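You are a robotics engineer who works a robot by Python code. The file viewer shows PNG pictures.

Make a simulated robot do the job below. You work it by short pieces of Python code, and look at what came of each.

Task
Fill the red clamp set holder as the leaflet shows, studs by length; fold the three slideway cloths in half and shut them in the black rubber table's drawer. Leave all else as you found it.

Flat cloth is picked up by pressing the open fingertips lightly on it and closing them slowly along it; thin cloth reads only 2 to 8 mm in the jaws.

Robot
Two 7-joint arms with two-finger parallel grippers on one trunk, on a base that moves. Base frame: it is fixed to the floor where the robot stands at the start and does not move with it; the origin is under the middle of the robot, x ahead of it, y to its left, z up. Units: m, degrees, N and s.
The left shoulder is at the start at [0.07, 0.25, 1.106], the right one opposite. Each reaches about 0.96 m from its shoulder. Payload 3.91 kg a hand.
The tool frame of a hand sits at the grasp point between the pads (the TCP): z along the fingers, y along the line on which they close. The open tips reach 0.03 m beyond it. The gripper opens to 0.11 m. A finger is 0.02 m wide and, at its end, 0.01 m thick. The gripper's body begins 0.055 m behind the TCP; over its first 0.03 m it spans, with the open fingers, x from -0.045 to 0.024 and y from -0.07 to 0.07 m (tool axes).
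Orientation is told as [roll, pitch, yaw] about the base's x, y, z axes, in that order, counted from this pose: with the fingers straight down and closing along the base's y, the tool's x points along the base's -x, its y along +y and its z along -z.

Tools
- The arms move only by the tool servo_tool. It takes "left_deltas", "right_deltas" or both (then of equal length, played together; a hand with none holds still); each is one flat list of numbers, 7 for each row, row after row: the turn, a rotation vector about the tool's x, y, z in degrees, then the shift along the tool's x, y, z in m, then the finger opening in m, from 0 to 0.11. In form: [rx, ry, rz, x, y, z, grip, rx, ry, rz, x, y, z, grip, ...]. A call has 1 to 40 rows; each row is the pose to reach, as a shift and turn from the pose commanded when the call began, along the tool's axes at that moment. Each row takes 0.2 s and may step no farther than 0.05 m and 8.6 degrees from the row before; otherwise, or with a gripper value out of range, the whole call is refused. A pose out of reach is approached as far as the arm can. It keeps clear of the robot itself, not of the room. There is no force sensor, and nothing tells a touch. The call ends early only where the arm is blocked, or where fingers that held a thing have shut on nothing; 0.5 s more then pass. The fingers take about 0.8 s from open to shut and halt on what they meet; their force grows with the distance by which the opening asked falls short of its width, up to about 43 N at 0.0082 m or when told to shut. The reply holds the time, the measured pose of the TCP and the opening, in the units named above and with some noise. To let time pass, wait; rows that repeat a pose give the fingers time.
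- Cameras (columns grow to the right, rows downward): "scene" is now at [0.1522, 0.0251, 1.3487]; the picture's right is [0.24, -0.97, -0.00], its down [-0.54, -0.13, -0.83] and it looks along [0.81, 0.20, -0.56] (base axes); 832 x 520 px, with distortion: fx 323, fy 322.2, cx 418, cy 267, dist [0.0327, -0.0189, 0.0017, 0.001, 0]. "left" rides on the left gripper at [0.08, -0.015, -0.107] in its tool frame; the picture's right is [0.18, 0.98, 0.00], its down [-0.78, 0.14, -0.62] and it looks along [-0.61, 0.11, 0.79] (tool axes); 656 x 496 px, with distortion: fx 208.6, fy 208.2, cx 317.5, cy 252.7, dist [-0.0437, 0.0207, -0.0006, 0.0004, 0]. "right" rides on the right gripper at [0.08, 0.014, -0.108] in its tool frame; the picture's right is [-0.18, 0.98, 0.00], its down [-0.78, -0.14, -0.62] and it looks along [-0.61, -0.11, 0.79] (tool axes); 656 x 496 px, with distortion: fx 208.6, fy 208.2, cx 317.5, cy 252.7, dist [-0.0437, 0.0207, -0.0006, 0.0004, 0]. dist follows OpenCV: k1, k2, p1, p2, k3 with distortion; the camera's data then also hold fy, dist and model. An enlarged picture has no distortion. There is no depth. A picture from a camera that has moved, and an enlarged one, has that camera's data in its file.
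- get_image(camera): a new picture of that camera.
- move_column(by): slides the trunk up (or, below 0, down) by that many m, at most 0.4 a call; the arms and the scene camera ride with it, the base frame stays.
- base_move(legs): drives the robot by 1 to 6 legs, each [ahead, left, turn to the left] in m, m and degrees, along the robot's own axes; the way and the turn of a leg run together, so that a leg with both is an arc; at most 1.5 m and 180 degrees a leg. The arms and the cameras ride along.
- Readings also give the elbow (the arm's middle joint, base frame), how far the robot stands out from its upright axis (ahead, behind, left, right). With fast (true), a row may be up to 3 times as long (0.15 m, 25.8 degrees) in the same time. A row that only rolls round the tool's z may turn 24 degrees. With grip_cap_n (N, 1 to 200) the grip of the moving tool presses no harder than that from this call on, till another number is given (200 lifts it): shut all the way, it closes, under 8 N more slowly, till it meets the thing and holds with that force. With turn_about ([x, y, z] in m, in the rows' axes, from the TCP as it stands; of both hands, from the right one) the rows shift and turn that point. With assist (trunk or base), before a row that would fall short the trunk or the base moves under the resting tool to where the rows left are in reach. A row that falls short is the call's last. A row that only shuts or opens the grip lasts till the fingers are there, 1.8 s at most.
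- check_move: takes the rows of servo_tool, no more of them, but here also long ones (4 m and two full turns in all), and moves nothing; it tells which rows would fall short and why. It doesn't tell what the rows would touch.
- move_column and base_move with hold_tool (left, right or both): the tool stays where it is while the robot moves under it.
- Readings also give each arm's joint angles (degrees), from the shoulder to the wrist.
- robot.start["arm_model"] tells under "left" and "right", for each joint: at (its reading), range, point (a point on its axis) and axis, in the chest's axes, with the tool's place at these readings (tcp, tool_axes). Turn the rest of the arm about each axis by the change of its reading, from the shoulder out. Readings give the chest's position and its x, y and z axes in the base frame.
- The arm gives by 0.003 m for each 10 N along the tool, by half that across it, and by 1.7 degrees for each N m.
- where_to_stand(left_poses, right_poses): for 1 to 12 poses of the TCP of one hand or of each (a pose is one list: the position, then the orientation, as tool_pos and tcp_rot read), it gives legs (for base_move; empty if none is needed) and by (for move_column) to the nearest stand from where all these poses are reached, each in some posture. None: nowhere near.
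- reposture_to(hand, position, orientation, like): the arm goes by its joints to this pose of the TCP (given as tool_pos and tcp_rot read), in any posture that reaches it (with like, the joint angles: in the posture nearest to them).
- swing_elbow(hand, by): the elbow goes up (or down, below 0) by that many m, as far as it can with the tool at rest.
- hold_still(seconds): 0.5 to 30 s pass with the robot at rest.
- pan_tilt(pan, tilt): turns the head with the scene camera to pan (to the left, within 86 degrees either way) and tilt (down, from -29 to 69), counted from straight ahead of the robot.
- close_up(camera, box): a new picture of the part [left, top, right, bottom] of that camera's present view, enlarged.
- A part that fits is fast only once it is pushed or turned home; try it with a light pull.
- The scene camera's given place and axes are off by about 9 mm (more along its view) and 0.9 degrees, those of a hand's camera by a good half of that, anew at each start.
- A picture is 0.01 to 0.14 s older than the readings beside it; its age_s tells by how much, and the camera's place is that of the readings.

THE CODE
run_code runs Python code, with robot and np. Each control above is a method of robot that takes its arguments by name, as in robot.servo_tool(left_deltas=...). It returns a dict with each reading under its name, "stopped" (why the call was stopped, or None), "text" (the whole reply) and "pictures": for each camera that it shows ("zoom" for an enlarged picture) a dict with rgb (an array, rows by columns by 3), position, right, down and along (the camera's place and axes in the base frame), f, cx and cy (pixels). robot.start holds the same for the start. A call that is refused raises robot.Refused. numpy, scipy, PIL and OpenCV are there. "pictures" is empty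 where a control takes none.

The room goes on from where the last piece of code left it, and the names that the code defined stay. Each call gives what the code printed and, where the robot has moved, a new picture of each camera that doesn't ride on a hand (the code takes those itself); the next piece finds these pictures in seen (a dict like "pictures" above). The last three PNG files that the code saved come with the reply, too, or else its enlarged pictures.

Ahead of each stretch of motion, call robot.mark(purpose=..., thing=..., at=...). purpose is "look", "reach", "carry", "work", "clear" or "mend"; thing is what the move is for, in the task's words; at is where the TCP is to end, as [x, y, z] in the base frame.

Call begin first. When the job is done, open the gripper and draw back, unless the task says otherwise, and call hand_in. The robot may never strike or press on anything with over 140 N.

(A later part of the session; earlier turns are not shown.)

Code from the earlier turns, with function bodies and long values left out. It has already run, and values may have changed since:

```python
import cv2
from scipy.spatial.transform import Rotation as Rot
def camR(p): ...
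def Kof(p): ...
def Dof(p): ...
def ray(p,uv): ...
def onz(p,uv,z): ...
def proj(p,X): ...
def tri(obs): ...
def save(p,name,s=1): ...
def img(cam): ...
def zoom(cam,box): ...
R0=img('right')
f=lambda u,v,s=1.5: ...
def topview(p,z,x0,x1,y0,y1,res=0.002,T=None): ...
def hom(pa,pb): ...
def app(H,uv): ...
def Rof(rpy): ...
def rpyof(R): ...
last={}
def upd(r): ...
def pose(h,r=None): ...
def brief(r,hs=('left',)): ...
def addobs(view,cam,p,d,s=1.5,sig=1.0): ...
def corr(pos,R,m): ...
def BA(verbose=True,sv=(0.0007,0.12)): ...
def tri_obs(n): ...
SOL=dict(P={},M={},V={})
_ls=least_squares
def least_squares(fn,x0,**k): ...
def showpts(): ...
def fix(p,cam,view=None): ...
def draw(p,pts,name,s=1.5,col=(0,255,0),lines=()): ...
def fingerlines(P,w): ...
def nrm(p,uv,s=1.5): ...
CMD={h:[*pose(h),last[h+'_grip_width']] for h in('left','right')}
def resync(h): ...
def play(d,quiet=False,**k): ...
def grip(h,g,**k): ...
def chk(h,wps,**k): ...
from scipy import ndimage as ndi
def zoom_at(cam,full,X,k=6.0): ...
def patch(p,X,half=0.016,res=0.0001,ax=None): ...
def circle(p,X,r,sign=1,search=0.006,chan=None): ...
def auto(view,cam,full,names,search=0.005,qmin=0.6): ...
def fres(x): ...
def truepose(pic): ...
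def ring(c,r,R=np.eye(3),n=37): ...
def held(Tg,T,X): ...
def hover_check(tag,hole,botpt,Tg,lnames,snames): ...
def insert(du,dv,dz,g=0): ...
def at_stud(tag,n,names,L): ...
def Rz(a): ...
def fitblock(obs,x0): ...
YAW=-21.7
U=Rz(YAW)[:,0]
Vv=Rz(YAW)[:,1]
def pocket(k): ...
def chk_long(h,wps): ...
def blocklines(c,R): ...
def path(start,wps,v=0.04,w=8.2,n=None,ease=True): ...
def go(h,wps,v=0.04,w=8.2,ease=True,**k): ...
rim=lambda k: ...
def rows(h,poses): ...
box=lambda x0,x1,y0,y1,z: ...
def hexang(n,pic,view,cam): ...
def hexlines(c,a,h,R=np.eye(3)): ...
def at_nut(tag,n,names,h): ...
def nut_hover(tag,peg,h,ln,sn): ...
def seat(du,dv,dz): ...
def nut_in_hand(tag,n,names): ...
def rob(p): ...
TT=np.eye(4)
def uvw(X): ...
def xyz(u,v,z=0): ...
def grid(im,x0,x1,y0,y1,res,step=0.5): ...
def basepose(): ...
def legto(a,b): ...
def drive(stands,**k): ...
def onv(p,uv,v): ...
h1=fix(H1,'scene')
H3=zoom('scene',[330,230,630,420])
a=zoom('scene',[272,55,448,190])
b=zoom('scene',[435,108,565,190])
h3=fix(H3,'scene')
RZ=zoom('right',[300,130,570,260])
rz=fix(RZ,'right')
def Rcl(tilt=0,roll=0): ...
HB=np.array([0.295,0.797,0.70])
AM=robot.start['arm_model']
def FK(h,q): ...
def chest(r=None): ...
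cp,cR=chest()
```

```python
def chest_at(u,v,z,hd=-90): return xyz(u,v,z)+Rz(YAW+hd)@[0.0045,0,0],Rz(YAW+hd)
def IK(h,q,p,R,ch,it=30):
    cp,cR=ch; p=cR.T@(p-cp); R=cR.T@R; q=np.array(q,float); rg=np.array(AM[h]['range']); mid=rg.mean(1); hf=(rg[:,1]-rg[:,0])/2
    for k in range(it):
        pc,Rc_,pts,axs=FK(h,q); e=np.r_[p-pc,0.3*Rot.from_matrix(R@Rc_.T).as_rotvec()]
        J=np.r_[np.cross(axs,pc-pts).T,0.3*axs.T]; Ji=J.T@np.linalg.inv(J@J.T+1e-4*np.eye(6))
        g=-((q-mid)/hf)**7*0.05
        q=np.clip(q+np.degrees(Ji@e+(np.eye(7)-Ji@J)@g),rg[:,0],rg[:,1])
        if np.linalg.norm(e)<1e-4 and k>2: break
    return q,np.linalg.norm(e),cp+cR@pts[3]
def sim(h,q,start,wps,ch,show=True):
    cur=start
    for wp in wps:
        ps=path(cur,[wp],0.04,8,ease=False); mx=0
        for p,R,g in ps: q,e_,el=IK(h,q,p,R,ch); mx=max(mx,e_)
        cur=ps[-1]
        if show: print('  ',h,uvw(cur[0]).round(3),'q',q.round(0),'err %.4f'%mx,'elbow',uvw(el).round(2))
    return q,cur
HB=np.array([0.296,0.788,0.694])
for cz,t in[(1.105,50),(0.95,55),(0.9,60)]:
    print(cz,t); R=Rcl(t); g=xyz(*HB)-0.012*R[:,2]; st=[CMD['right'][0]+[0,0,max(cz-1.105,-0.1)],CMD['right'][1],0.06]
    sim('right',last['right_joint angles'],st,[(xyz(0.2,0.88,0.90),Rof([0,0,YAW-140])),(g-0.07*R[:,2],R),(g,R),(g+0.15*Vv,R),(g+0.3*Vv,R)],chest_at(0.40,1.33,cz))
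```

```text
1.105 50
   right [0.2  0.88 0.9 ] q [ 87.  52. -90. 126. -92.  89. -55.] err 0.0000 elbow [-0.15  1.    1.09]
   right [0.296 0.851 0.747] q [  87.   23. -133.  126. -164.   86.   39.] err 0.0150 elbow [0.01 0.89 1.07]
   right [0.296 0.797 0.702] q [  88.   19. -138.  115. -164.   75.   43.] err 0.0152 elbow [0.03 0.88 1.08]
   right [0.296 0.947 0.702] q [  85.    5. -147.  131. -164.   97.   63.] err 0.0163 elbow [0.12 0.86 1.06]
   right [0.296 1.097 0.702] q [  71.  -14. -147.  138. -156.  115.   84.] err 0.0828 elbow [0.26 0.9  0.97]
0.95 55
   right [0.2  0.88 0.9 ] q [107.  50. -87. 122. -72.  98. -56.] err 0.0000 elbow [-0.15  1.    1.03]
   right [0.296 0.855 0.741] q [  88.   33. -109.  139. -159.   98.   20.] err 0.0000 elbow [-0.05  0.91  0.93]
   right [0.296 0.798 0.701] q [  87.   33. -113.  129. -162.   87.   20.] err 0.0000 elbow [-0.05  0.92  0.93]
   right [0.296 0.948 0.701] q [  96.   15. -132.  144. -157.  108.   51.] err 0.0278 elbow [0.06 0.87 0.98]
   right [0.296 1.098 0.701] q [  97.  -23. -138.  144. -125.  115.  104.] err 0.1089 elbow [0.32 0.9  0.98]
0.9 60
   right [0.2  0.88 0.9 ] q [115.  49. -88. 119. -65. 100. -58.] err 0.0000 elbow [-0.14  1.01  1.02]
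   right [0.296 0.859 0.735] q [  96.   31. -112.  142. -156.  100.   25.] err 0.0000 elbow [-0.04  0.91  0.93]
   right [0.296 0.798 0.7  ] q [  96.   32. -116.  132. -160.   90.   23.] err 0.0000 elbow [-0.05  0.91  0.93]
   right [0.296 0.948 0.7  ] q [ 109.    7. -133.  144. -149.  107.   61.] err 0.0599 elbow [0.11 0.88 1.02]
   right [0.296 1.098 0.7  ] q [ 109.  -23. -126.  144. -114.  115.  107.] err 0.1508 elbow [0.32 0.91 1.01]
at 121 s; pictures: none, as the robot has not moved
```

```python
def Rco(tilt=0,roll=0): return Rcl(tilt,roll)@Rz(180)    # camera towards -u
for (u0,v0,cz,t) in [(0.40,1.33,1.105,55),(0.40,1.33,1.105,65)]:
  for nm,Rf in(('cam left',Rcl),('cam right',Rco)):
    R=Rf(t); g=xyz(*HB)-0.012*R[:,2]; ch=chest_at(u0,v0,cz); best=None
    for j7 in(-120,-30,60,140):
        q,e_,el=IK('right',[35,20,-30,90,10,-45,j7],g-0.07*R[:,2],R,ch,100)
        if e_<1e-3 and q[5]<0: best=q
    print(cz,t,nm,best)
    if best is not None:
        q,cur=sim('right',best,(g-0.07*R[:,2],R,0.05),[(g,R),(g+0.15*Vv,R),(g+0.25*Vv,R),(g+0.32*Vv,R)],ch)
```

```text
1.105 55 cam left [  3.7328  21.7207 -45.7385 126.0265 -23.921  -76.7316 140.9186]
   right [0.296 0.798 0.701] q [  7.  19. -43. 115. -22. -68. 140.] err 0.0000 elbow [0.03 1.2  0.73]
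   right [0.296 0.948 0.701] q [-14.  21. -45. 130. -38. -69. 143.] err 0.0000 elbow [0.02 1.34 0.73]
   right [0.296 1.048 0.701] q [-30.  23. -49. 135. -53. -65. 148.] err 0.0000 elbow [0.01 1.43 0.77]
   right [0.296 1.118 0.701] q [-41.  25. -52. 135. -66. -62. 155.] err 0.0000 elbow [-0.    1.49  0.82]
1.105 55 cam right [ 34.4151  36.0099 -79.5746 126.0419 -14.0356 -87.5675  -8.0916]
   right [0.296 0.798 0.701] q [ 36.  34. -78. 115. -12. -78.  -7.] err 0.0000 elbow [-0.06  1.06  0.83]
   right [0.296 0.948 0.701] q [ 24.  37. -86. 130. -28. -91.  -4.] err 0.0000 elbow [-0.07  1.12  0.8 ]
   right [0.296 1.048 0.701] q [ 13.  37. -92. 135. -44. -97.  -4.] err 0.0000 elbow [-0.07  1.18  0.78]
   right [0.296 1.118 0.701] q [   4.   36.  -97.  135.  -56. -100.   -4.] err 0.0000 elbow [-0.07  1.23  0.77]
1.105 65 cam left [ -3.7901  20.5996 -44.1615 123.5086 -38.3394 -63.7608 145.3487]
   right [0.296 0.799 0.699] q [  1.  17. -40. 113. -35. -57. 145.] err 0.0000 elbow [0.04 1.23 0.72]
   right [0.296 0.949 0.699] q [-21.  18. -42. 126. -52. -55. 148.] err 0.0000 elbow [0.04 1.38 0.74]
   right [0.296 1.049 0.699] q [-37.  19. -44. 130. -69. -51. 156.] err 0.0000 elbow [0.03 1.48 0.79]
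   right [0.296 1.119 0.699] q [-47.  22. -47. 131. -83. -51. 167.] err 0.0000 elbow [0.01 1.52 0.84]
1.105 65 cam right [ 26.0084  35.5571 -77.8786 123.53   -31.4114 -82.6289  -7.0498]
   right [0.296 0.799 0.699] q [ 29.  33. -76. 113. -28. -74.  -5.] err 0.0000 elbow [-0.06  1.09  0.81]
   right [0.296 0.949 0.699] q [ 16.  36. -83. 126. -44. -86.  -4.] err 0.0000 elbow [-0.07  1.16  0.79]
   right [0.296 1.049 0.699] q [  6.  37. -89. 131. -59. -91.  -4.] err 0.0000 elbow [-0.07  1.23  0.78]
   right [0.296 1.119 0.699] q [ -3.  37. -93. 131. -69. -94.  -3.] err 0.0000 elbow [-0.07  1.27  0.77]
at 121 s; pictures: none, as the robot has not moved
```

```python
R=Rco(60); g=xyz(*HB)-0.015*R[:,2]; pre=g-0.075*R[:,2]; ch=chest()
qg,e_,el=IK('right',[30,36,-78,125,-22,-85,-8],pre,R,ch,100); print(qg,e_,uvw(pre),rpyof(R))
q0=np.array(last['right_joint angles'])
for s_ in np.linspace(0,1,11):
    p,Rt_,pts,_=FK('right',q0+(qg-q0)*s_); P=ch[0]+ch[1]@p; Rw=ch[1]@Rt_
    ln=CMD['right'][0]; dd=(pre-ln)/np.linalg.norm(pre-ln); off=np.linalg.norm((P-ln)-dd*((P-ln)@dd))
    print(round(s_,1),'tcp',uvw(P).round(3),'tip',uvw(P+0.03*Rw[:,2]).round(3),'cam',uvw(P+Rw@[0.09,0.014,-0.11]).round(2),'off line %.2f'%off)
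```

```text
[ 29.7697  36.1401 -78.0483 126.1113 -22.7926 -85.8286  -8.6271] 4.1529098955034345e-06 [0.296  0.8659 0.739 ] [-60.    0.  -21.7]
0.0 tcp [0.101 0.879 1.042] tip [0.101 0.879 1.012] cam [0.11 0.97 1.15] off line 0.01
0.1 tcp [0.183 0.877 1.006] tip [0.193 0.878 0.978] cam [0.17 0.96 1.12] off line 0.05
0.2 tcp [0.26  0.881 0.99 ] tip [0.278 0.884 0.966] cam [0.22 0.95 1.11] off line 0.10
0.3 tcp [0.322 0.882 0.988] tip [0.347 0.885 0.973] cam [0.26 0.93 1.11] off line 0.16
0.4 tcp [0.366 0.873 0.993] tip [0.395 0.874 0.986] cam [0.28 0.9  1.11] off line 0.20
0.5 tcp [0.39  0.853 0.992] tip [0.419 0.848 0.991] cam [0.28 0.87 1.09] off line 0.22
0.6 tcp [0.394 0.827 0.975] tip [0.421 0.814 0.978] cam [0.27 0.84 1.04] off line 0.21
0.7 tcp [0.383 0.805 0.936] tip [0.405 0.785 0.939] cam [0.25 0.83 0.98] off line 0.19
0.8 tcp [0.359 0.799 0.878] tip [0.375 0.773 0.876] cam [0.23 0.85 0.91] off line 0.14
0.9 tcp [0.329 0.818 0.807] tip [0.337 0.79  0.8  ] cam [0.21 0.89 0.84] off line 0.08
1.0 tcp [0.296 0.866 0.739] tip [0.296 0.84  0.724] cam [0.21 0.97 0.78] off line 0.00
at 121 s; pictures: none, as the robot has not moved
```

```python
def jpath(h,qg,pre,verbose=False):
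    q0=np.array(last[h+'_joint angles']); ch=chest(); mo=0; mc=1
    for s_ in np.linspace(0,1,31):
        p,Rt_,pts,_=FK(h,q0+(qg-q0)*s_); P=ch[0]+ch[1]@p; Rw=ch[1]@Rt_
        ln=CMD[h][0]; dd=(pre-ln)/np.linalg.norm(pre-ln); mo=max(mo,np.linalg.norm((P-ln)-dd*((P-ln)@dd)))
        for m in[(0,.04,.03),(0,-.04,.03),(0,.07,-.055),(0,-.07,-.055),(.1,0,-.1)]:
            w=uvw(P+Rw@np.array(m)); mc=min(mc,np.hypot(max(w[1]-0.7625,0),max(w[2]-0.82,0)))
    return mo,mc
for tgtu,t in[((0.296,0.92,0.77),60),((0.296,0.95,0.787),60),((0.27,0.95,0.79),55),((0.29,0.94,0.79),50),((0.25,0.95,0.82),45)]:
    pre=xyz(*tgtu); qg,e_,el=IK('right',[30,36,-78,125,-22,-85,-8],pre,Rco(t),ch,100); print(tgtu,t,qg.round(0),round(e_,4),np.round(jpath('right',qg,pre),3))
```

```text
(0.296, 0.92, 0.77) 60 [ 27.  36. -80. 135. -27. -94. -11.] 0.0 [0.217 0.06 ]
(0.296, 0.95, 0.787) 60 [ 26.  36. -82. 140. -30. -99. -12.] 0.0 [0.217 0.089]
(0.27, 0.95, 0.79) 55 [ 26.  40. -79. 143. -21. -98. -12.] 0.0 [0.226 0.09 ]
(0.29, 0.94, 0.79) 50 [  28.   36.  -76.  141.  -13. -102.  -14.] 0.0 [0.236 0.079]
(0.25, 0.95, 0.82) 45 [  29.   42.  -69.  144.   -2. -104.  -16.] 0.0324 [0.243 0.077]
at 121 s; pictures: none, as the robot has not moved
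```

```python
def IK0(h,q,p,R,ch,it=60):
    cp,cR=ch; p=cR.T@(p-cp); R=cR.T@R; q=np.array(q,float); rg=np.array(AM[h]['range'])
    for k in range(it):
        pc,Rc_,pts,axs=FK(h,q); e=np.r_[p-pc,0.3*Rot.from_matrix(R@Rc_.T).as_rotvec()]
        if np.linalg.norm(e)<1e-5: break
        J=np.r_[np.cross(axs,pc-pts).T,0.3*axs.T]; q=np.clip(q+np.degrees(J.T@np.linalg.solve(J@J.T+1e-4*np.eye(6),e)),rg[:,0],rg[:,1])
    return q,np.linalg.norm(e),cp+cR@pts[3]
for tgtu,t in[((0.296,0.925,0.773),60),((0.296,0.93,0.76),68),((0.33,0.93,0.775),62)]:
    pre=xyz(*tgtu)
    for j1 in(-10,10,30,50,70):
        qg,e_,el=IK0('right',[j1,36,-78-(j1-27)*1.0,135,-27,-94,-11+(j1-27)*0.9],pre,Rco(t),ch); print(tgtu,t,qg.round(0),round(e_,4),np.round(jpath('right',qg,pre),3),uvw(el).round(2))
```

```text
(0.296, 0.925, 0.773) 60 [ -3.  24. -50. 136. -35. -78. -38.] 0.0 [0.239 0.072] [0.   1.27 0.73]
(0.296, 0.925, 0.773) 60 [ 11.  32. -64. 136. -32. -88. -24.] 0.0 [0.224 0.067] [-0.05  1.19  0.76]
(0.296, 0.925, 0.773) 60 [ 29.  36. -82. 136. -27. -96. -10.] 0.0 [0.217 0.065] [-0.07  1.1   0.81]
(0.296, 0.925, 0.773) 60 [  47.   36. -101.  136.  -19. -102.    5.] 0.0 [0.219 0.066] [-0.07  1.02  0.87]
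(0.296, 0.925, 0.773) 60 [  64.   31. -118.  136.  -10. -106.   21.] 0.0 [0.227 0.076] [-0.04  0.95  0.94]
(0.296, 0.93, 0.76) 68 [ -7.  26. -52. 133. -47. -70. -30.] 0.0 [0.219 0.074] [-0.01  1.29  0.74]
(0.296, 0.93, 0.76) 68 [  8.  34. -68. 133. -44. -82. -18.] 0.0 [0.205 0.069] [-0.05  1.21  0.77]
(0.296, 0.93, 0.76) 68 [ 27.  37. -87. 133. -39. -93.  -6.] 0.0 [0.201 0.063] [-0.07  1.11  0.81]
(0.296, 0.93, 0.76) 68 [  45.   35. -106.  133.  -32. -102.    8.] 0.0 [0.207 0.063] [-0.06  1.03  0.86]
(0.296, 0.93, 0.76) 68 [  61.   29. -122.  133.  -22. -109.   22.] 0.0 [0.219 0.07 ] [-0.03  0.96  0.92]
(0.33, 0.93, 0.775) 62 [ -2.  19. -54. 133. -41. -79. -37.] 0.0 [0.228 0.077] [0.03 1.27 0.72]
(0.33, 0.93, 0.775) 62 [ 12.  27. -68. 133. -37. -89. -25.] 0.0 [0.216 0.071] [-0.01  1.18  0.75]
(0.33, 0.93, 0.775) 62 [ 29.  30. -84. 133. -31. -99. -11.] 0.0 [0.212 0.068] [-0.03  1.09  0.79]
(0.33, 0.93, 0.775) 62 [  46.   30. -101.  133.  -22. -106.    4.] 0.0 [0.216 0.067] [-0.03  1.01  0.85]
(0.33, 0.93, 0.775) 62 [  62.   25. -116.  133.  -11. -111.   20.] 0.0 [0.225 0.076] [-0.    0.94  0.92]
at 121 s; pictures: none, as the robot has not moved
```

```python
pre=xyz(0.296,0.935,0.752); Rp=Rco(74)
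qg,e_,el=IK0('right',[24,37,-87,132,-48,-90,-4],pre,Rp,ch); print(qg.round(0),e_,jpath('right',qg,pre))
R=Rco(70); g=xyz(*HB)-0.015*R[:,2]
robot.mark(purpose='reach',thing="drawer's handle",at=[float(x) for x in g])
r=upd(robot.reposture_to(hand='right',position=[float(x) for x in pre],orientation=[float(x) for x in rpyof(Rp)],like=[float(x) for x in qg]))
brief(r,('right',)); CMD['right'][0]=pre; CMD['right'][1]=Rp
print(pose('right')[0]-pre)
R40=img('right'); save(R40,'R.png',1.5)
```

```text
[ 23.  37. -87. 130. -49. -90.  -3.] 6.439801594074966e-07 (np.float64(0.1909710925257067), np.float64(0.06306703473238376))
t=125.4 stopped=None | right [1.0575, 0.7118, 0.7519] [-73.9, -0.2, -21.6] g=0.0600 j=[23.1, 37.5, -87.5, 130.4, -49.3, -90.3, -3.2] elb=[0.7849, 1.0309, 0.802]
[ 0.0007  0.0006 -0.0001]
at 125 s; pictures: scene, R.png
```

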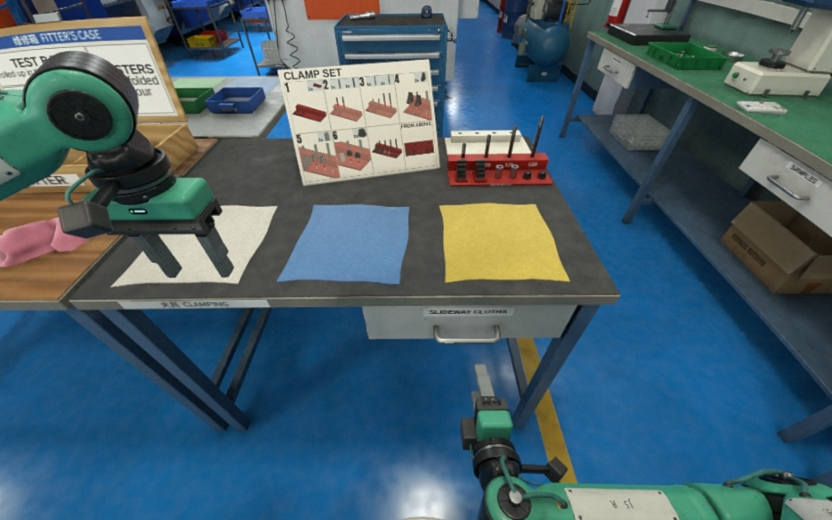

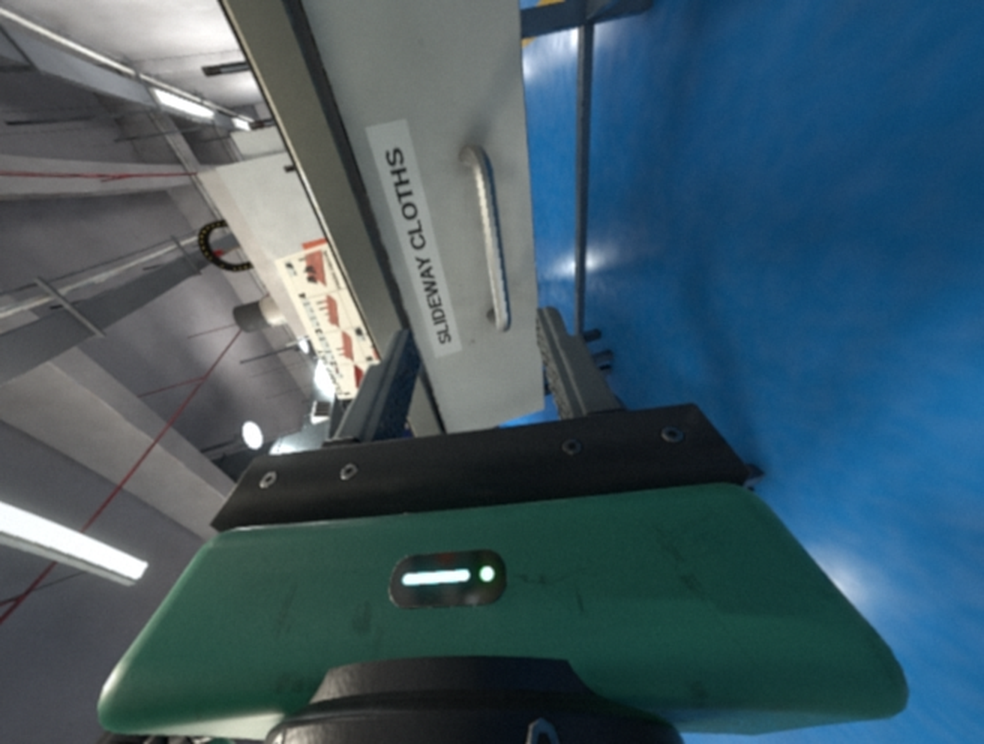

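```python
P40=pose('right'); Q1=zoom('right',[250,170,390,276]); Q2=zoom('right',[230,70,430,250])
q1=fix(Q1,'right'); draw(q1,[],'Q1.png',lines=fingerlines(P40,0.0616))
draw(fix(Q2,'right'),[],'Q2.png',lines=[np.array([xyz(0.24,HB[1],HB[2]),xyz(0.352,HB[1],HB[2])])])
tcR=P40[1].T@(R40['position']-P40[0]); RcR=Rot.from_matrix(P40[1].T@camR(R40)).as_matrix(); print(tcR)
```

```text
[ 0.0806  0.0138 -0.1072]
at 125 s; pictures: Q1.png, Q2.png
```

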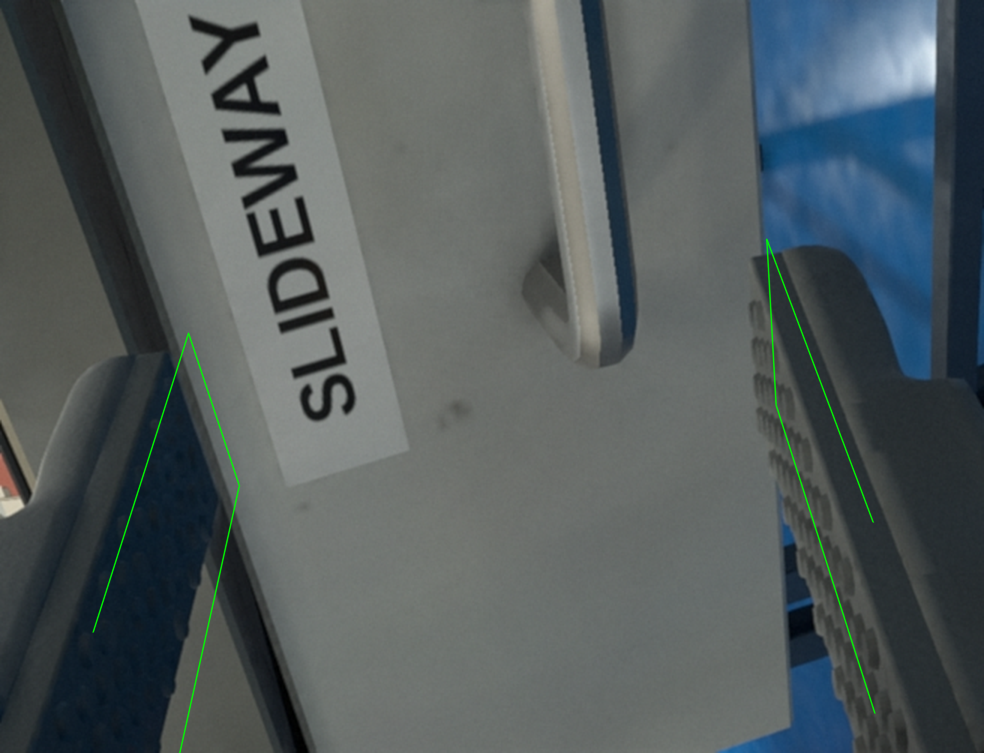

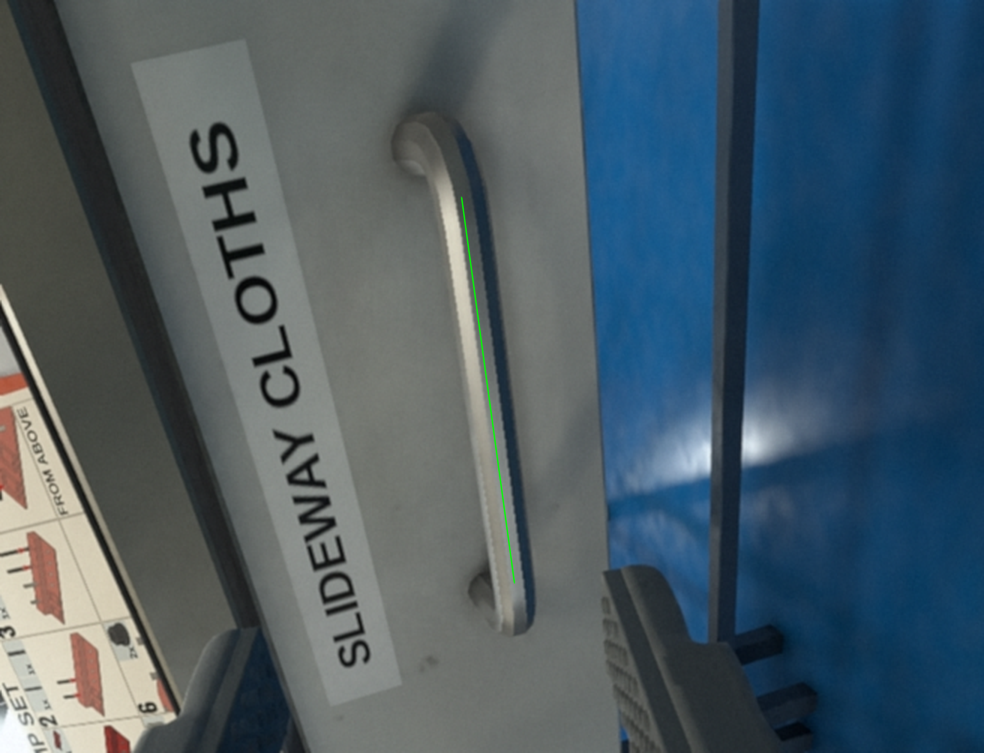

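```python
FOR=[(nrm(Q1,(167,352)),1,-1,.06),(nrm(Q1,(751,258)),1,1,.06),(nrm(Q1,(218,503)),-1,-1,.06)]
# start picture, fingers at 0.11
FOR+=[(nrm(R0,(364,338)),1,-1,.11),(nrm(R0,(589,302)),1,1,.11)]
tcR=np.array([0.08,0.014,-0.1077])
def fresR(x):
    pos,R=corr(tcR,RcR,np.r_[x[:3],SOL['M']['right'][3:]]); e=[]
    for i,(xy,sx,sy,w) in enumerate(FOR):
        X=R.T@(np.array([sx*0.0099,sy*(w/2+0.0008),.03])-pos); e+=list((X[:2]/X[2]-xy)*1450/(2 if i<2 else 5 if i==2 else 12))
    return np.array(e)
s=_ls(fresR,[0,0,0],x_scale=0.001); print(s.x*1000,s.fun.round(1),SOL['M']['right'][:3]*1000)
SOL['M']['right'][:3]=s.x
q2=fix(Q2,'right'); rz=fix(RZ,'right')
def plane(p,uv):
    o,d=ray(p,uv); o=uvw(o); d=Rz(YAW).T@d; n=np.array([-d[2],d[1]]); n/=np.linalg.norm(n); return n,n@o[1:]
A_=[plane(q2,f(487,380)),plane(h3,f(570,455)),plane(rz,f(418,283))]
sol=np.linalg.lstsq(np.array([a[0] for a in A_]),np.array([a[1] for a in A_]),rcond=None); print(sol[0],[a[0]@sol[0]-a[1] for a in A_])
for n,(p,q) in dict(m1=((445,398),(484,592)),m2=((692,396),(415,148))).items(): print(n,uvw(tri([(h3,f(*p)),(q2,f(*q))])[0]))
```

```text
[0.3028 0.4728 1.7423] [ 0.   0.1 -0.1  0.   0.3  0.1 -0.4 -0.4  0.2 -0.5] [-1.2976  3.5197  0.0022]
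[0.789  0.6923] [np.float64(-0.00014519398295992358), np.float64(0.0005501389150443514), np.float64(-0.00045130428286777047)]
m1 [0.366  0.7536 0.695 ]
m2 [0.226  0.7516 0.6936]
at 125 s; pictures: none, as the robot has not moved
```

```python
HB=np.array([0.296,0.789,0.6927]); R=Rco(70); g=xyz(*HB)-0.013*R[:,2]
chk_long('right',[(g,R)]+[(g+d*Vv,R) for d in(0.1,0.2,0.24,0.27,0.30,0.33,0.36)])
r=go('right',[(g-0.045*R[:,2],R,0.042),(g,R,0.038,0.02)])
Q=zoom('right',[250,170,390,276]); save(Q,'Q1.png',1.2)
```

```text
every row is in reach
right err mm [ 0.6  0.1 -0.2] deg [ 0.13  0.06 -0.1 ]
t=126.9 stopped=None | right [1.0079, 0.587, 0.6969] [-69.9, 0.1, -21.8] g=0.0390 j=[31.5, 34.4, -80.4, 112.0, -34.1, -75.4, 0.6] elb=[0.7828, 0.9769, 0.8151]
at 127 s; pictures: scene, Q1.png
```

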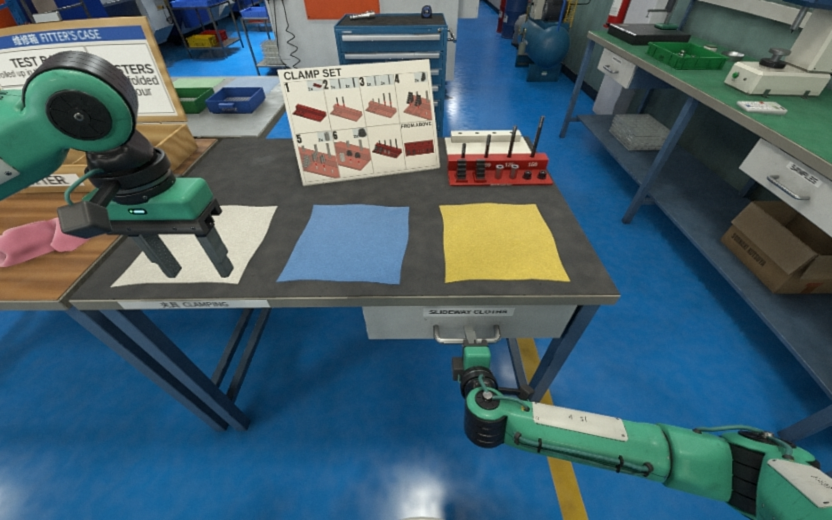

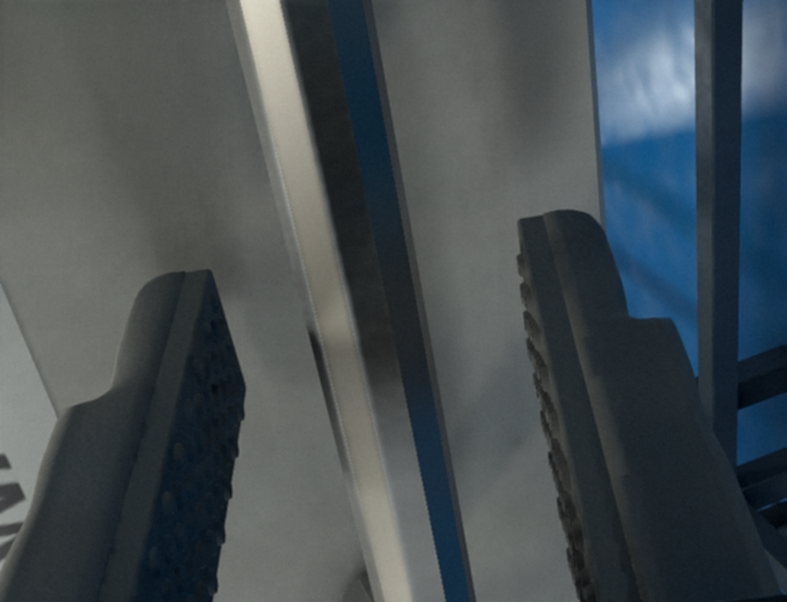

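```python
r=grip('right',0.0)
g=CMD['right'][0].copy(); GH=g.copy()
robot.mark(purpose='work',thing="black rubber table's drawer",at=[float(x) for x in g+0.24*Vv])
r=go('right',[(g+0.02*Vv,None,0,0.008),(g+0.06*Vv,None,0,0.02),(g+0.20*Vv,None,0,0.03),(g+0.24*Vv,None,0,0.015)])
save(img('right'),'R.png',1.2)
```

```text
right err mm [ 0.6  0.6 -0.7] deg [ 0.32 -0.02 -0.1 ]
t=127.9 stopped=None | right [1.0079, 0.5875, 0.6964] [-69.7, 0.1, -21.8] g=0.0138 j=[31.4, 34.4, -80.5, 112.1, -34.0, -75.4, 0.5] elb=[0.7829, 0.978, 0.8149]
right err mm [-3.4 -6.3  0.2] deg [-0.43  0.28 -0.3 ]
t=131.0 stopped=None | right [1.0926, 0.8036, 0.6973] [-70.5, 0.1, -22.0] g=0.0138 j=[12.8, 37.2, -95.3, 127.9, -61.1, -94.4, 1.6] elb=[0.808, 1.0851, 0.782]
at 131 s; pictures: scene, R.png
```

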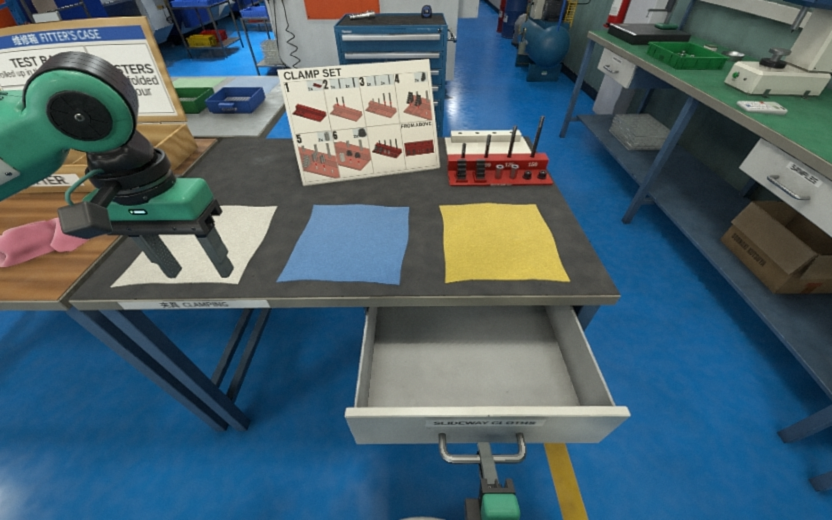

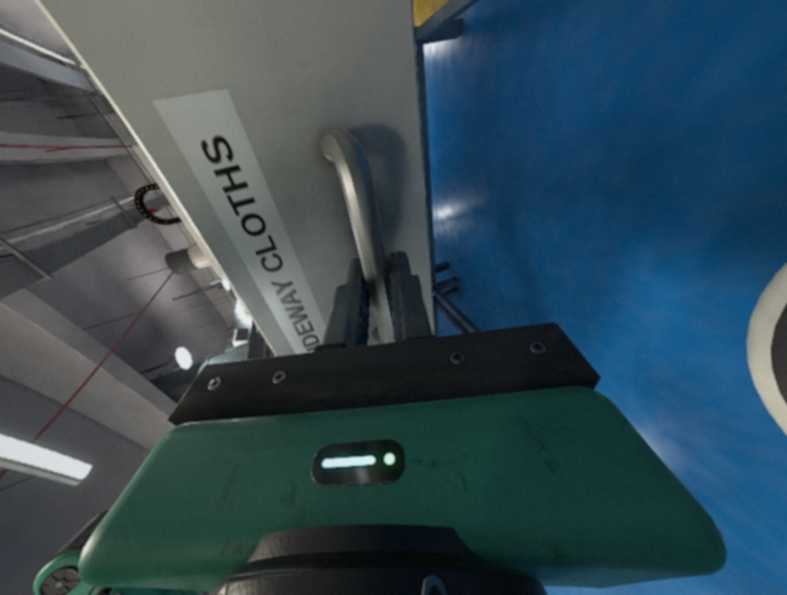

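```python
S41=img('scene'); H4=zoom('scene',[330,280,650,480]); save(H4,'H4.png',1.5)
print(uvw(last['right_tool_pos']),uvw(GH))
```

```text
[0.2951 1.0341 0.6973] [0.296  0.8012 0.6971]
at 131 s; pictures: H4.png
```

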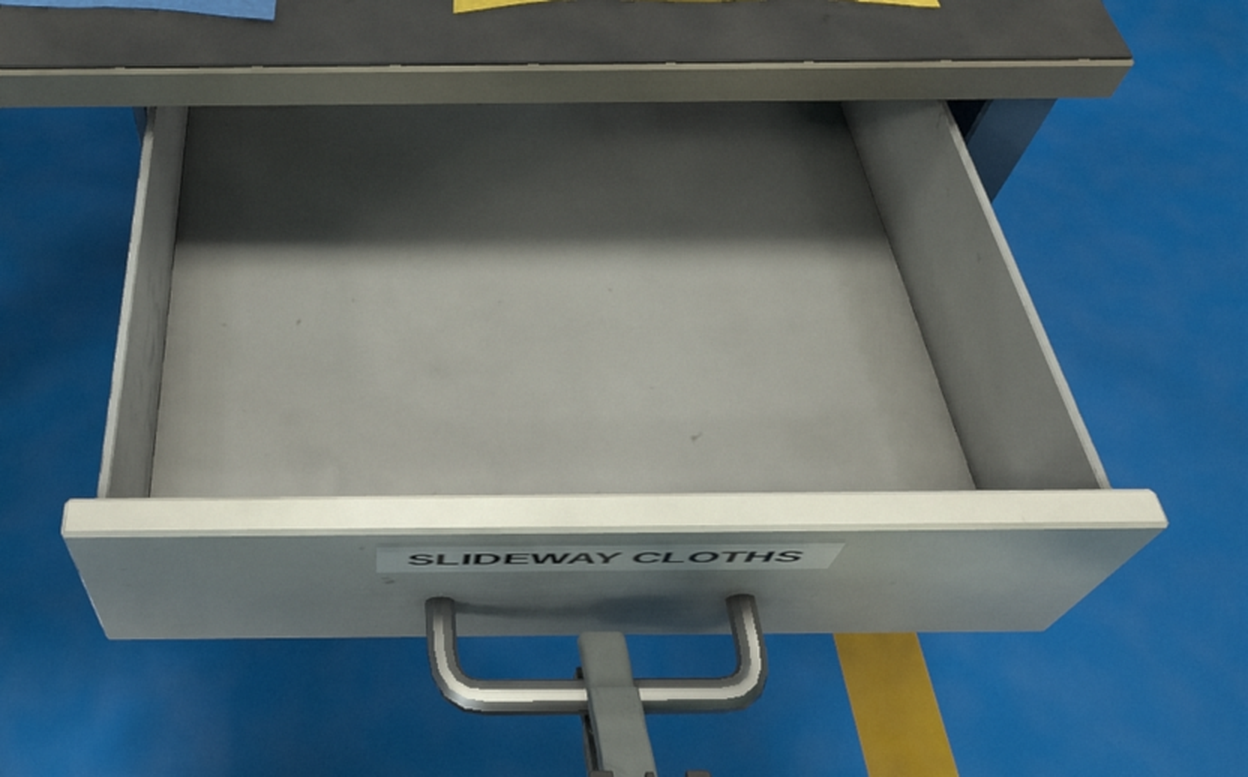

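```python
h4=fix(H4,'scene'); vf=0.751+0.232
for n,uv in dict(tl=(62,535),tr=(1168,525),bl=(108,639),br=(1043,630),m1=(441,603),m2=(741,600)).items(): print(n,onv(h4,f(*uv),vf))
for z in(0.775,0.78): print(z,[uvw(onz(h4,f(*uv),z)).round(3) for uv in[(66,500),(1152,490)]])
for z in(0.75,0.76,0.77): print('walls',z,[uvw(onz(h4,f(*uv),z)).round(3)[:2] for uv in[(98,497),(108,497),(148,110),(156,110),(1102,488),(1111,488),(941,102),(948,102)]])
for z in(0.65,0.66,0.67): print('floor',z,[uvw(onz(h4,f(*uv),z)).round(3)[:2] for uv in[(149,497),(188,108),(976,488),(841,103)]])
```

```text
tl [0.5268 0.983  0.7771]
tr [0.0639 0.983  0.7829]
bl [0.5262 0.983  0.6406]
br [0.0643 0.983  0.6484]
m1 [0.363  0.983  0.6911]
m2 [0.2228 0.983  0.6934]
0.775 [array([0.528, 0.968, 0.775]), array([0.059, 0.965, 0.775])]
0.78 [array([0.527, 0.97 , 0.78 ]), array([0.062, 0.967, 0.78 ])]
walls 0.75 [array([0.519, 0.957]), array([0.515, 0.957]), array([0.52 , 0.738]), array([0.516, 0.738]), array([0.066, 0.954]), array([0.062, 0.954]), array([0.065, 0.734]), array([0.061, 0.735])]
walls 0.76 [array([0.517, 0.96 ]), array([0.513, 0.961]), array([0.518, 0.745]), array([0.514, 0.745]), array([0.071, 0.958]), array([0.068, 0.958]), array([0.071, 0.742]), array([0.067, 0.742])]
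walls 0.77 [array([0.515, 0.964]), array([0.511, 0.964]), array([0.516, 0.753]), array([0.512, 0.753]), array([0.077, 0.962]), array([0.073, 0.962]), array([0.077, 0.75 ]), array([0.073, 0.75 ])]
floor 0.65 [array([0.512, 0.917]), array([0.513, 0.659]), array([0.074, 0.914]), array([0.074, 0.657])]
floor 0.66 [array([0.51 , 0.921]), array([0.512, 0.666]), array([0.079, 0.918]), array([0.079, 0.665])]
floor 0.67 [array([0.509, 0.925]), array([0.51 , 0.674]), array([0.083, 0.922]), array([0.084, 0.673])]
at 131 s; pictures: none, as the robot has not moved
```

```python
robot.mark(purpose='work',thing="black rubber table's drawer",at=[float(x) for x in GH+0.31*Vv])
for d_ in(0.252,0.315):
    r=go('right',[(GH+d_*Vv,None,0,0.012)])
    lag=(CMD['right'][0]-pose('right')[0])@Vv; print('out',d_-lag,'lag',lag)
    if lag>0.0115 or r['stopped']: break
```

```text
right err mm [-3.3 -5.7  0.3] deg [-0.43  0.28 -0.3 ]
t=131.7 stopped=None | right [1.0972, 0.8153, 0.6974] [-70.5, 0.1, -22.0] g=0.0138 j=[11.5, 37.1, -96.1, 128.1, -62.9, -95.1, 1.5] elb=[0.8109, 1.0919, 0.7801]
out 0.24545285573485803 lag 0.006547144265141961
right err mm [-3.4 -6.1  0.5] deg [-0.43  0.28 -0.3 ]
t=133.4 stopped=None | right [1.1204, 0.8735, 0.6976] [-70.5, 0.1, -22.0] g=0.0138 j=[5.7, 36.6, -101.1, 128.3, -71.6, -99.3, 1.7] elb=[0.826, 1.123, 0.773]
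out 0.308106496166893 lag 0.006893503833106985
at 133 s; pictures: scene
```

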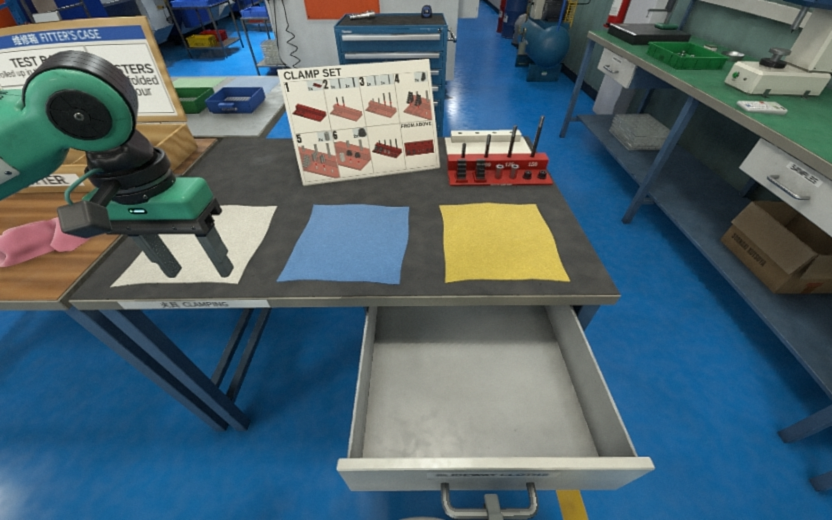

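```python
c=CMD['right'][0]; R=CMD['right'][1]; VF=0.751+0.308
w=c-0.035*R[:,2]
print('A'); chk_long('right',[(w,R)]+[(w+[0,0,z],R) for z in(0.03,0.06,0.09,0.12,0.15)])
print('B'); chk_long('right',[(w,R)]+[(w+du*U,R) for du in(0.02,0.04,0.06,0.08,0.10,0.14)])
print('C'); chk_long('right',[(w,R)]+[(w+dv*Vv,R) for dv in(0.03,0.06,0.09,0.12,0.15,0.18,0.21)])
print('D'); chk_long('right',[(w,R),(xyz(0.296,1.135,0.76),Rco(55)),(xyz(0.30,1.11,0.80),Rco(40)),(xyz(0.30,1.07,0.83),Rco(25)),(xyz(0.28,1.0,0.86),Rco(10)),(xyz(0.2,0.8,0.92),Rco(0))])
Lq=img('left'); save(Lq,'L.png',1.2)
```

```text
A
right hand would fall short: row 4, 5, 6 (row 4: the arm would meet the robot's body; short by 0.005 m and 0.0 degrees; the last pose is in reach with the trunk moved by 0.1 m; with assist the robot looks for a place from which the rows are in reach)
B
every row is in reach
C
right hand would fall short: row 3, 4, 5, 6, 7, 8 (row 3: the arm would meet the robot's body; short by 0.029 m and 0.0 degrees; no clear posture reaches the last pose from here; it does with the base 0.071 m ahead and 0.071 to the left; it does with the tool turned by [-4.0, -10.0, 28.0] degrees about the base axes; with assist the robot looks for a place from which the rows are in reach)
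D
right hand would fall short: row 2, 3, 4, 5, 6 (row 2: the arm would meet the robot's body; short by 0.006 m and 2.0 degrees; another posture of the arm reaches the last pose; with assist the robot looks for a place from which the rows are in reach)
at 133 s; pictures: scene, L.png
```

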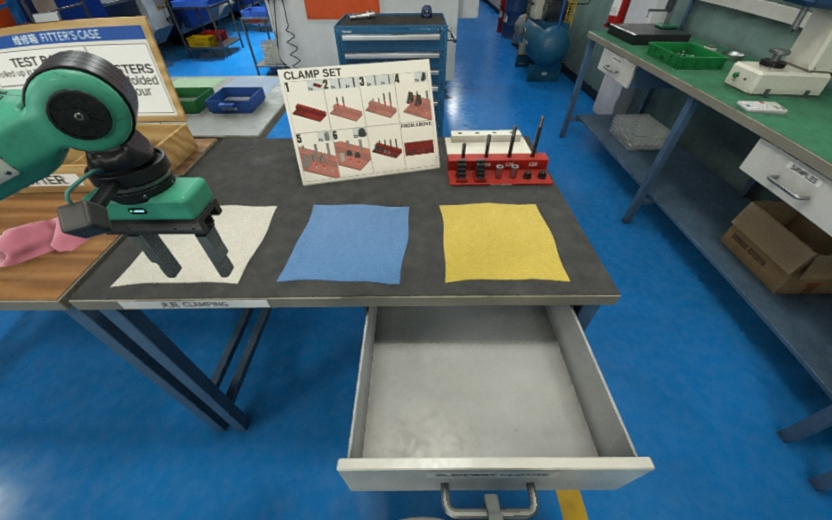

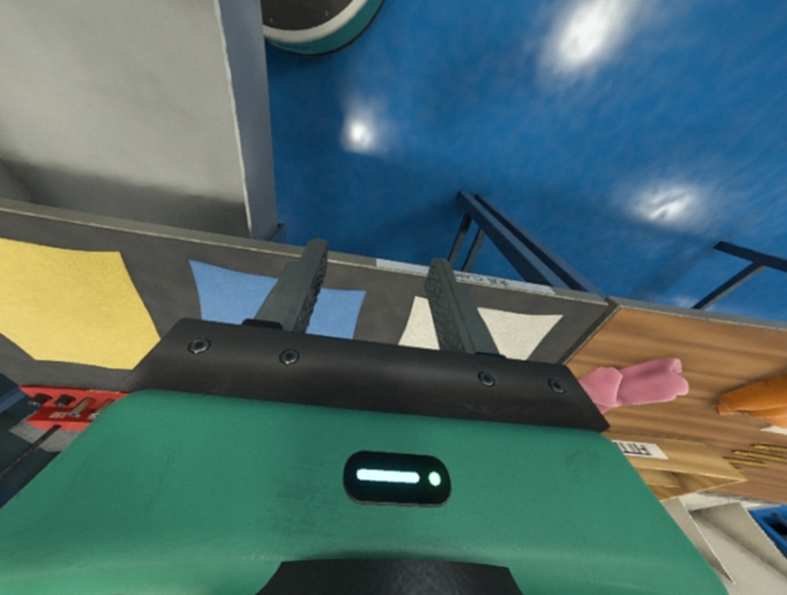

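```python
c=CMD['right'][0]-0.006*Vv; R=CMD['right'][1]
robot.mark(purpose='clear',thing="drawer's handle",at=[float(x) for x in c-0.038*R[:,2]+[0,0,0.13]])
r=play({'right':[(c,R,0.0),(c,R,0.036)][1:]},quiet=True)
r=go('right',[(c-0.038*R[:,2],R,0.036,0.02)])
z0=last['chest position'][2]
r=upd(robot.move_column(by=0.13)); dz=last['chest position'][2]-z0; print(dz,r['stopped'])
for h in CMD: CMD[h][0]=CMD[h][0]+[0,0,dz]; print(h,uvw(pose(h)[0]),(pose(h)[0]-CMD[h][0])*1000)
chk('right',[(xyz(0.28,1.05,0.845),Rco(58)),(xyz(0.22,0.92,0.89),Rco(30)),(xyz(0.14,0.76,0.93),Rco(5)),(xyz(0.115,0.66,0.90),Rco(0))])
chk('left',[(xyz(0.55,0.80,1.02),Rof([0,0,YAW-140])),(xyz(0.325,0.66,0.90),Rcl(0))])
```

```text
right err mm [ 0.4  0.1 -0.1] deg [0.07 0.19 0.2 ]
t=135.8 stopped=None | right [1.1351, 0.9073, 0.71] [-70.0, 0.2, -21.5] g=0.0357 j=[-0.4, 36.6, -101.0, 129.8, -77.4, -99.2, -0.8] elb=[0.8388, 1.1561, 0.771]
0.13030000000000008 None
left [0.703  0.8758 1.1701] [-1.3498  2.9563 -0.2   ]
right [0.2964 1.1457 0.8394] [ 0.2601 -0.387  -1.043 ]
every row is in reach
every row is in reach
at 138 s; pictures: scene
```

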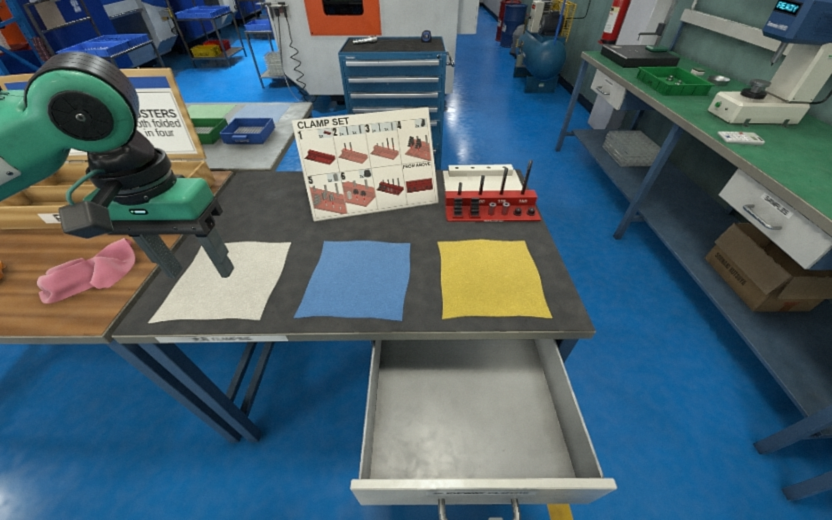

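```python
resync('left')
def cloth_outline(p,z,u0,u1,v0,v1,kind,res=0.001):
    im=topview(p,z,u0,u1,v0,v1,res,TT); I=ndi.gaussian_filter(im.astype(float),(1,1,0)); r_,g_,b_=I[...,0],I[...,1],I[...,2]
    m={'y':(r_-b_>55)&(g_-b_>45),'b':(b_-r_>32)&(r_>60),'w':(I.min(-1)>140)}[kind]
    lab,n=ndi.label(m); m=ndi.binary_fill_holes(lab==np.argmax(np.bincount(lab.ravel())[1:])+1)
    ii,jj=np.nonzero(m); P=np.c_[u1-ii*res,v1-jj*res]; c=P.mean(0)
    cs=[P[np.argmax((P-c)@np.array(d))] for d in[(-1,-1),(1,-1),(1,1),(-1,1)]]
    return im,m,P,c,np.array(cs)
S42=img('scene'); ZC=0.823; CL={}; ims=[]
for k,(u0,u1) in dict(y=(0.04,0.40),b=(0.40,0.76),w=(0.75,1.11)).items():
    z=zoom_at('scene',S42,xyz((u0+u1)/2,0.58,ZC),k=4)
    im,m,P,c,cs=cloth_outline(fix(z,'scene'),ZC,u0,u1,0.39,0.755,k); CL[k]=(P,c,cs); ims.append(im)
    print(k,'centroid',c,'corners',cs.round(3).tolist(),'area',len(P)*1e-6)
    for uu in np.linspace(cs[:,0].min()+0.025,cs[:,0].max()-0.025,5):
        s_=P[np.abs(P[:,0]-uu)<0.003]; print('   u %.3f v %.3f..%.3f mid %.4f'%(uu,s_[:,1].min(),s_[:,1].max(),(s_[:,1].min()+s_[:,1].max())/2))
    s_=P[np.abs(P[:,1]-c[1])<0.01]; print('   u range at the middle',s_[:,0].min(),s_[:,0].max())
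save(np.hstack(ims),'cl.png')
```

```text
y centroid [0.2139 0.5815] corners [[0.087, 0.443], [0.347, 0.447], [0.348, 0.728], [0.088, 0.726]] area 0.073171
   u 0.112 v 0.444..0.724 mid 0.5840
   u 0.165 v 0.441..0.719 mid 0.5800
   u 0.218 v 0.435..0.721 mid 0.5780
   u 0.270 v 0.441..0.719 mid 0.5800
   u 0.323 v 0.445..0.725 mid 0.5850
   u range at the middle 0.08000000000000002 0.34400000000000003
b centroid [0.5638 0.5837] corners [[0.43, 0.451], [0.689, 0.439], [0.705, 0.723], [0.445, 0.733]] area 0.07296699999999999
   u 0.455 v 0.452..0.733 mid 0.5925
   u 0.511 v 0.445..0.725 mid 0.5850
   u 0.568 v 0.439..0.723 mid 0.5810
   u 0.624 v 0.441..0.718 mid 0.5795
   u 0.680 v 0.440..0.721 mid 0.5805
   u range at the middle 0.429 0.6950000000000001
w centroid [0.9062 0.5941] corners [[0.788, 0.446], [1.046, 0.461], [1.043, 0.734], [0.785, 0.727]] area 0.06458799999999999
   u 0.810 v 0.446..0.725 mid 0.5855
   u 0.863 v 0.446..0.722 mid 0.5840
   u 0.916 v 0.441..0.724 mid 0.5825
   u 0.968 v 0.446..0.723 mid 0.5845
   u 1.021 v 0.486..0.730 mid 0.6080
   u range at the middle 0.78 1.042
Traceback (most recent call last):
  File "code75", line 18, in <module>
    save(np.hstack(ims),'cl.png')
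         ~~~~~~~~~^^^^^
ValueError: all the input array dimensions except for the concatenation axis must match exactly, but along dimension 0, the array at index 0 has size 361 and the array at index 1 has size 360
at 138 s; pictures: 456_zoom.png, 457_zoom.png, 458_zoom.png
```

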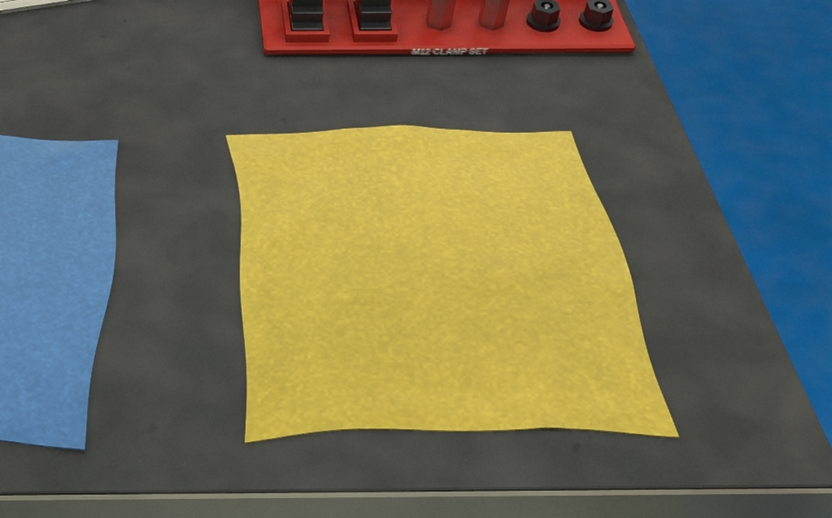

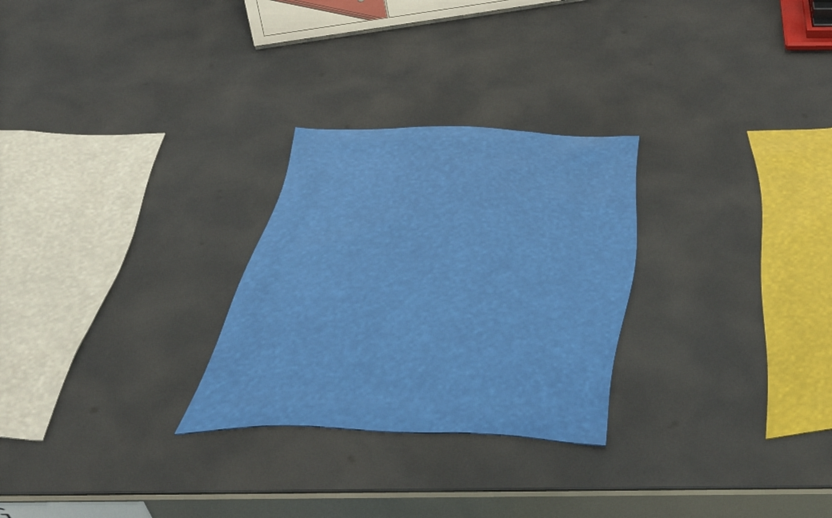

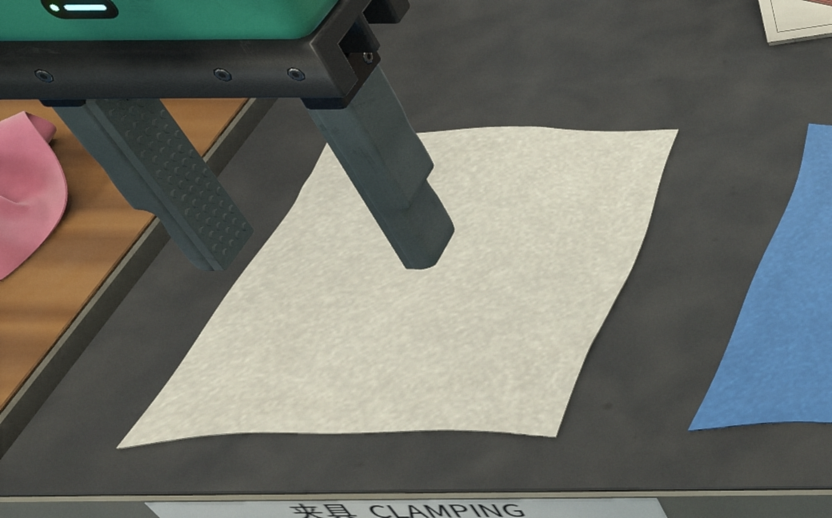

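```python
def both(wl,wr,v=0.04,w=8.2,**k):
    n=max(len(path(CMD['left'],wl,v,w)),len(path(CMD['right'],wr,v,w)))
    return play({'left':path(CMD['left'],wl,v,w,n=n),'right':path(CMD['right'],wr,v,w,n=n)},**k)
GL=np.array([0.320,0.5855]); GR=np.array([0.106,0.5845]); ZH=0.823+0.03+0.03
robot.mark(purpose='reach',thing='yellow slideway cloth',at=[float(x) for x in xyz(*GL,0.851)])
upd(robot.pan_tilt(pan=0,tilt=55))
r=drive([(0.39,1.25,-90)])
for h in CMD: print(h,uvw(pose(h)[0]),(pose(h)[0]-CMD[h][0])*1000); resync(h)
wl=[(xyz(0.52,0.70,1.04),Rof([0,0,YAW-140]),0.055),(xyz(GL[0]+0.02,GL[1]+0.01,ZH+0.03),Rcl(0),0.05),(xyz(*GL,ZH),Rcl(0),0.05,0.03)]
wr=[(xyz(0.27,0.98,0.85),Rco(58),0.04),(xyz(0.21,0.85,0.895),Rco(32),0.05),(xyz(0.125,0.66,0.925),Rco(4),0.05),(xyz(GR[0],GR[1]+0.01,ZH+0.02),Rco(0),0.05),(xyz(*GR,ZH),Rco(0),0.05,0.03)]
r=both(wl,wr)
La=img('left'); Ra=img('right'); save(La,'L.png',1.5); save(Ra,'R.png',1.5)
```

```text
legs [[ 0.081 -0.012 -0.6  ]] now [  0.3923   1.2551 -90.3   ] None
left [0.6858 0.7937 1.1712] [-1.3922 -1.1083  1.1   ]
right [0.282  1.0677 0.8405] [-3.3727 -3.0165  0.057 ]
left err mm [-0.1 -1.2 -0.5] deg [ 0.06 -0.13  0.1 ]
right err mm [-0.5 -0.1 -0.4] deg [-0.04 -0.09 -0.  ]
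t=144.9 stopped=None | left [0.9497, 0.3764, 0.8825] [-0.1, 0.1, 158.4] g=0.0510 j=[76.8, 1.1, -93.2, 58.7, 80.3, -80.3, -30.6] elb=[1.309, 0.457, 1.142] | right [0.7501, 0.4557, 0.8826] [0.0, -0.1, -21.7] g=0.0486 j=[53.3, 34.7, -52.7, 79.6, 58.1, -96.8, -57.5] elb=[0.7, 0.8252, 1.042]
at 145 s; pictures: scene, L.png, R.png
```

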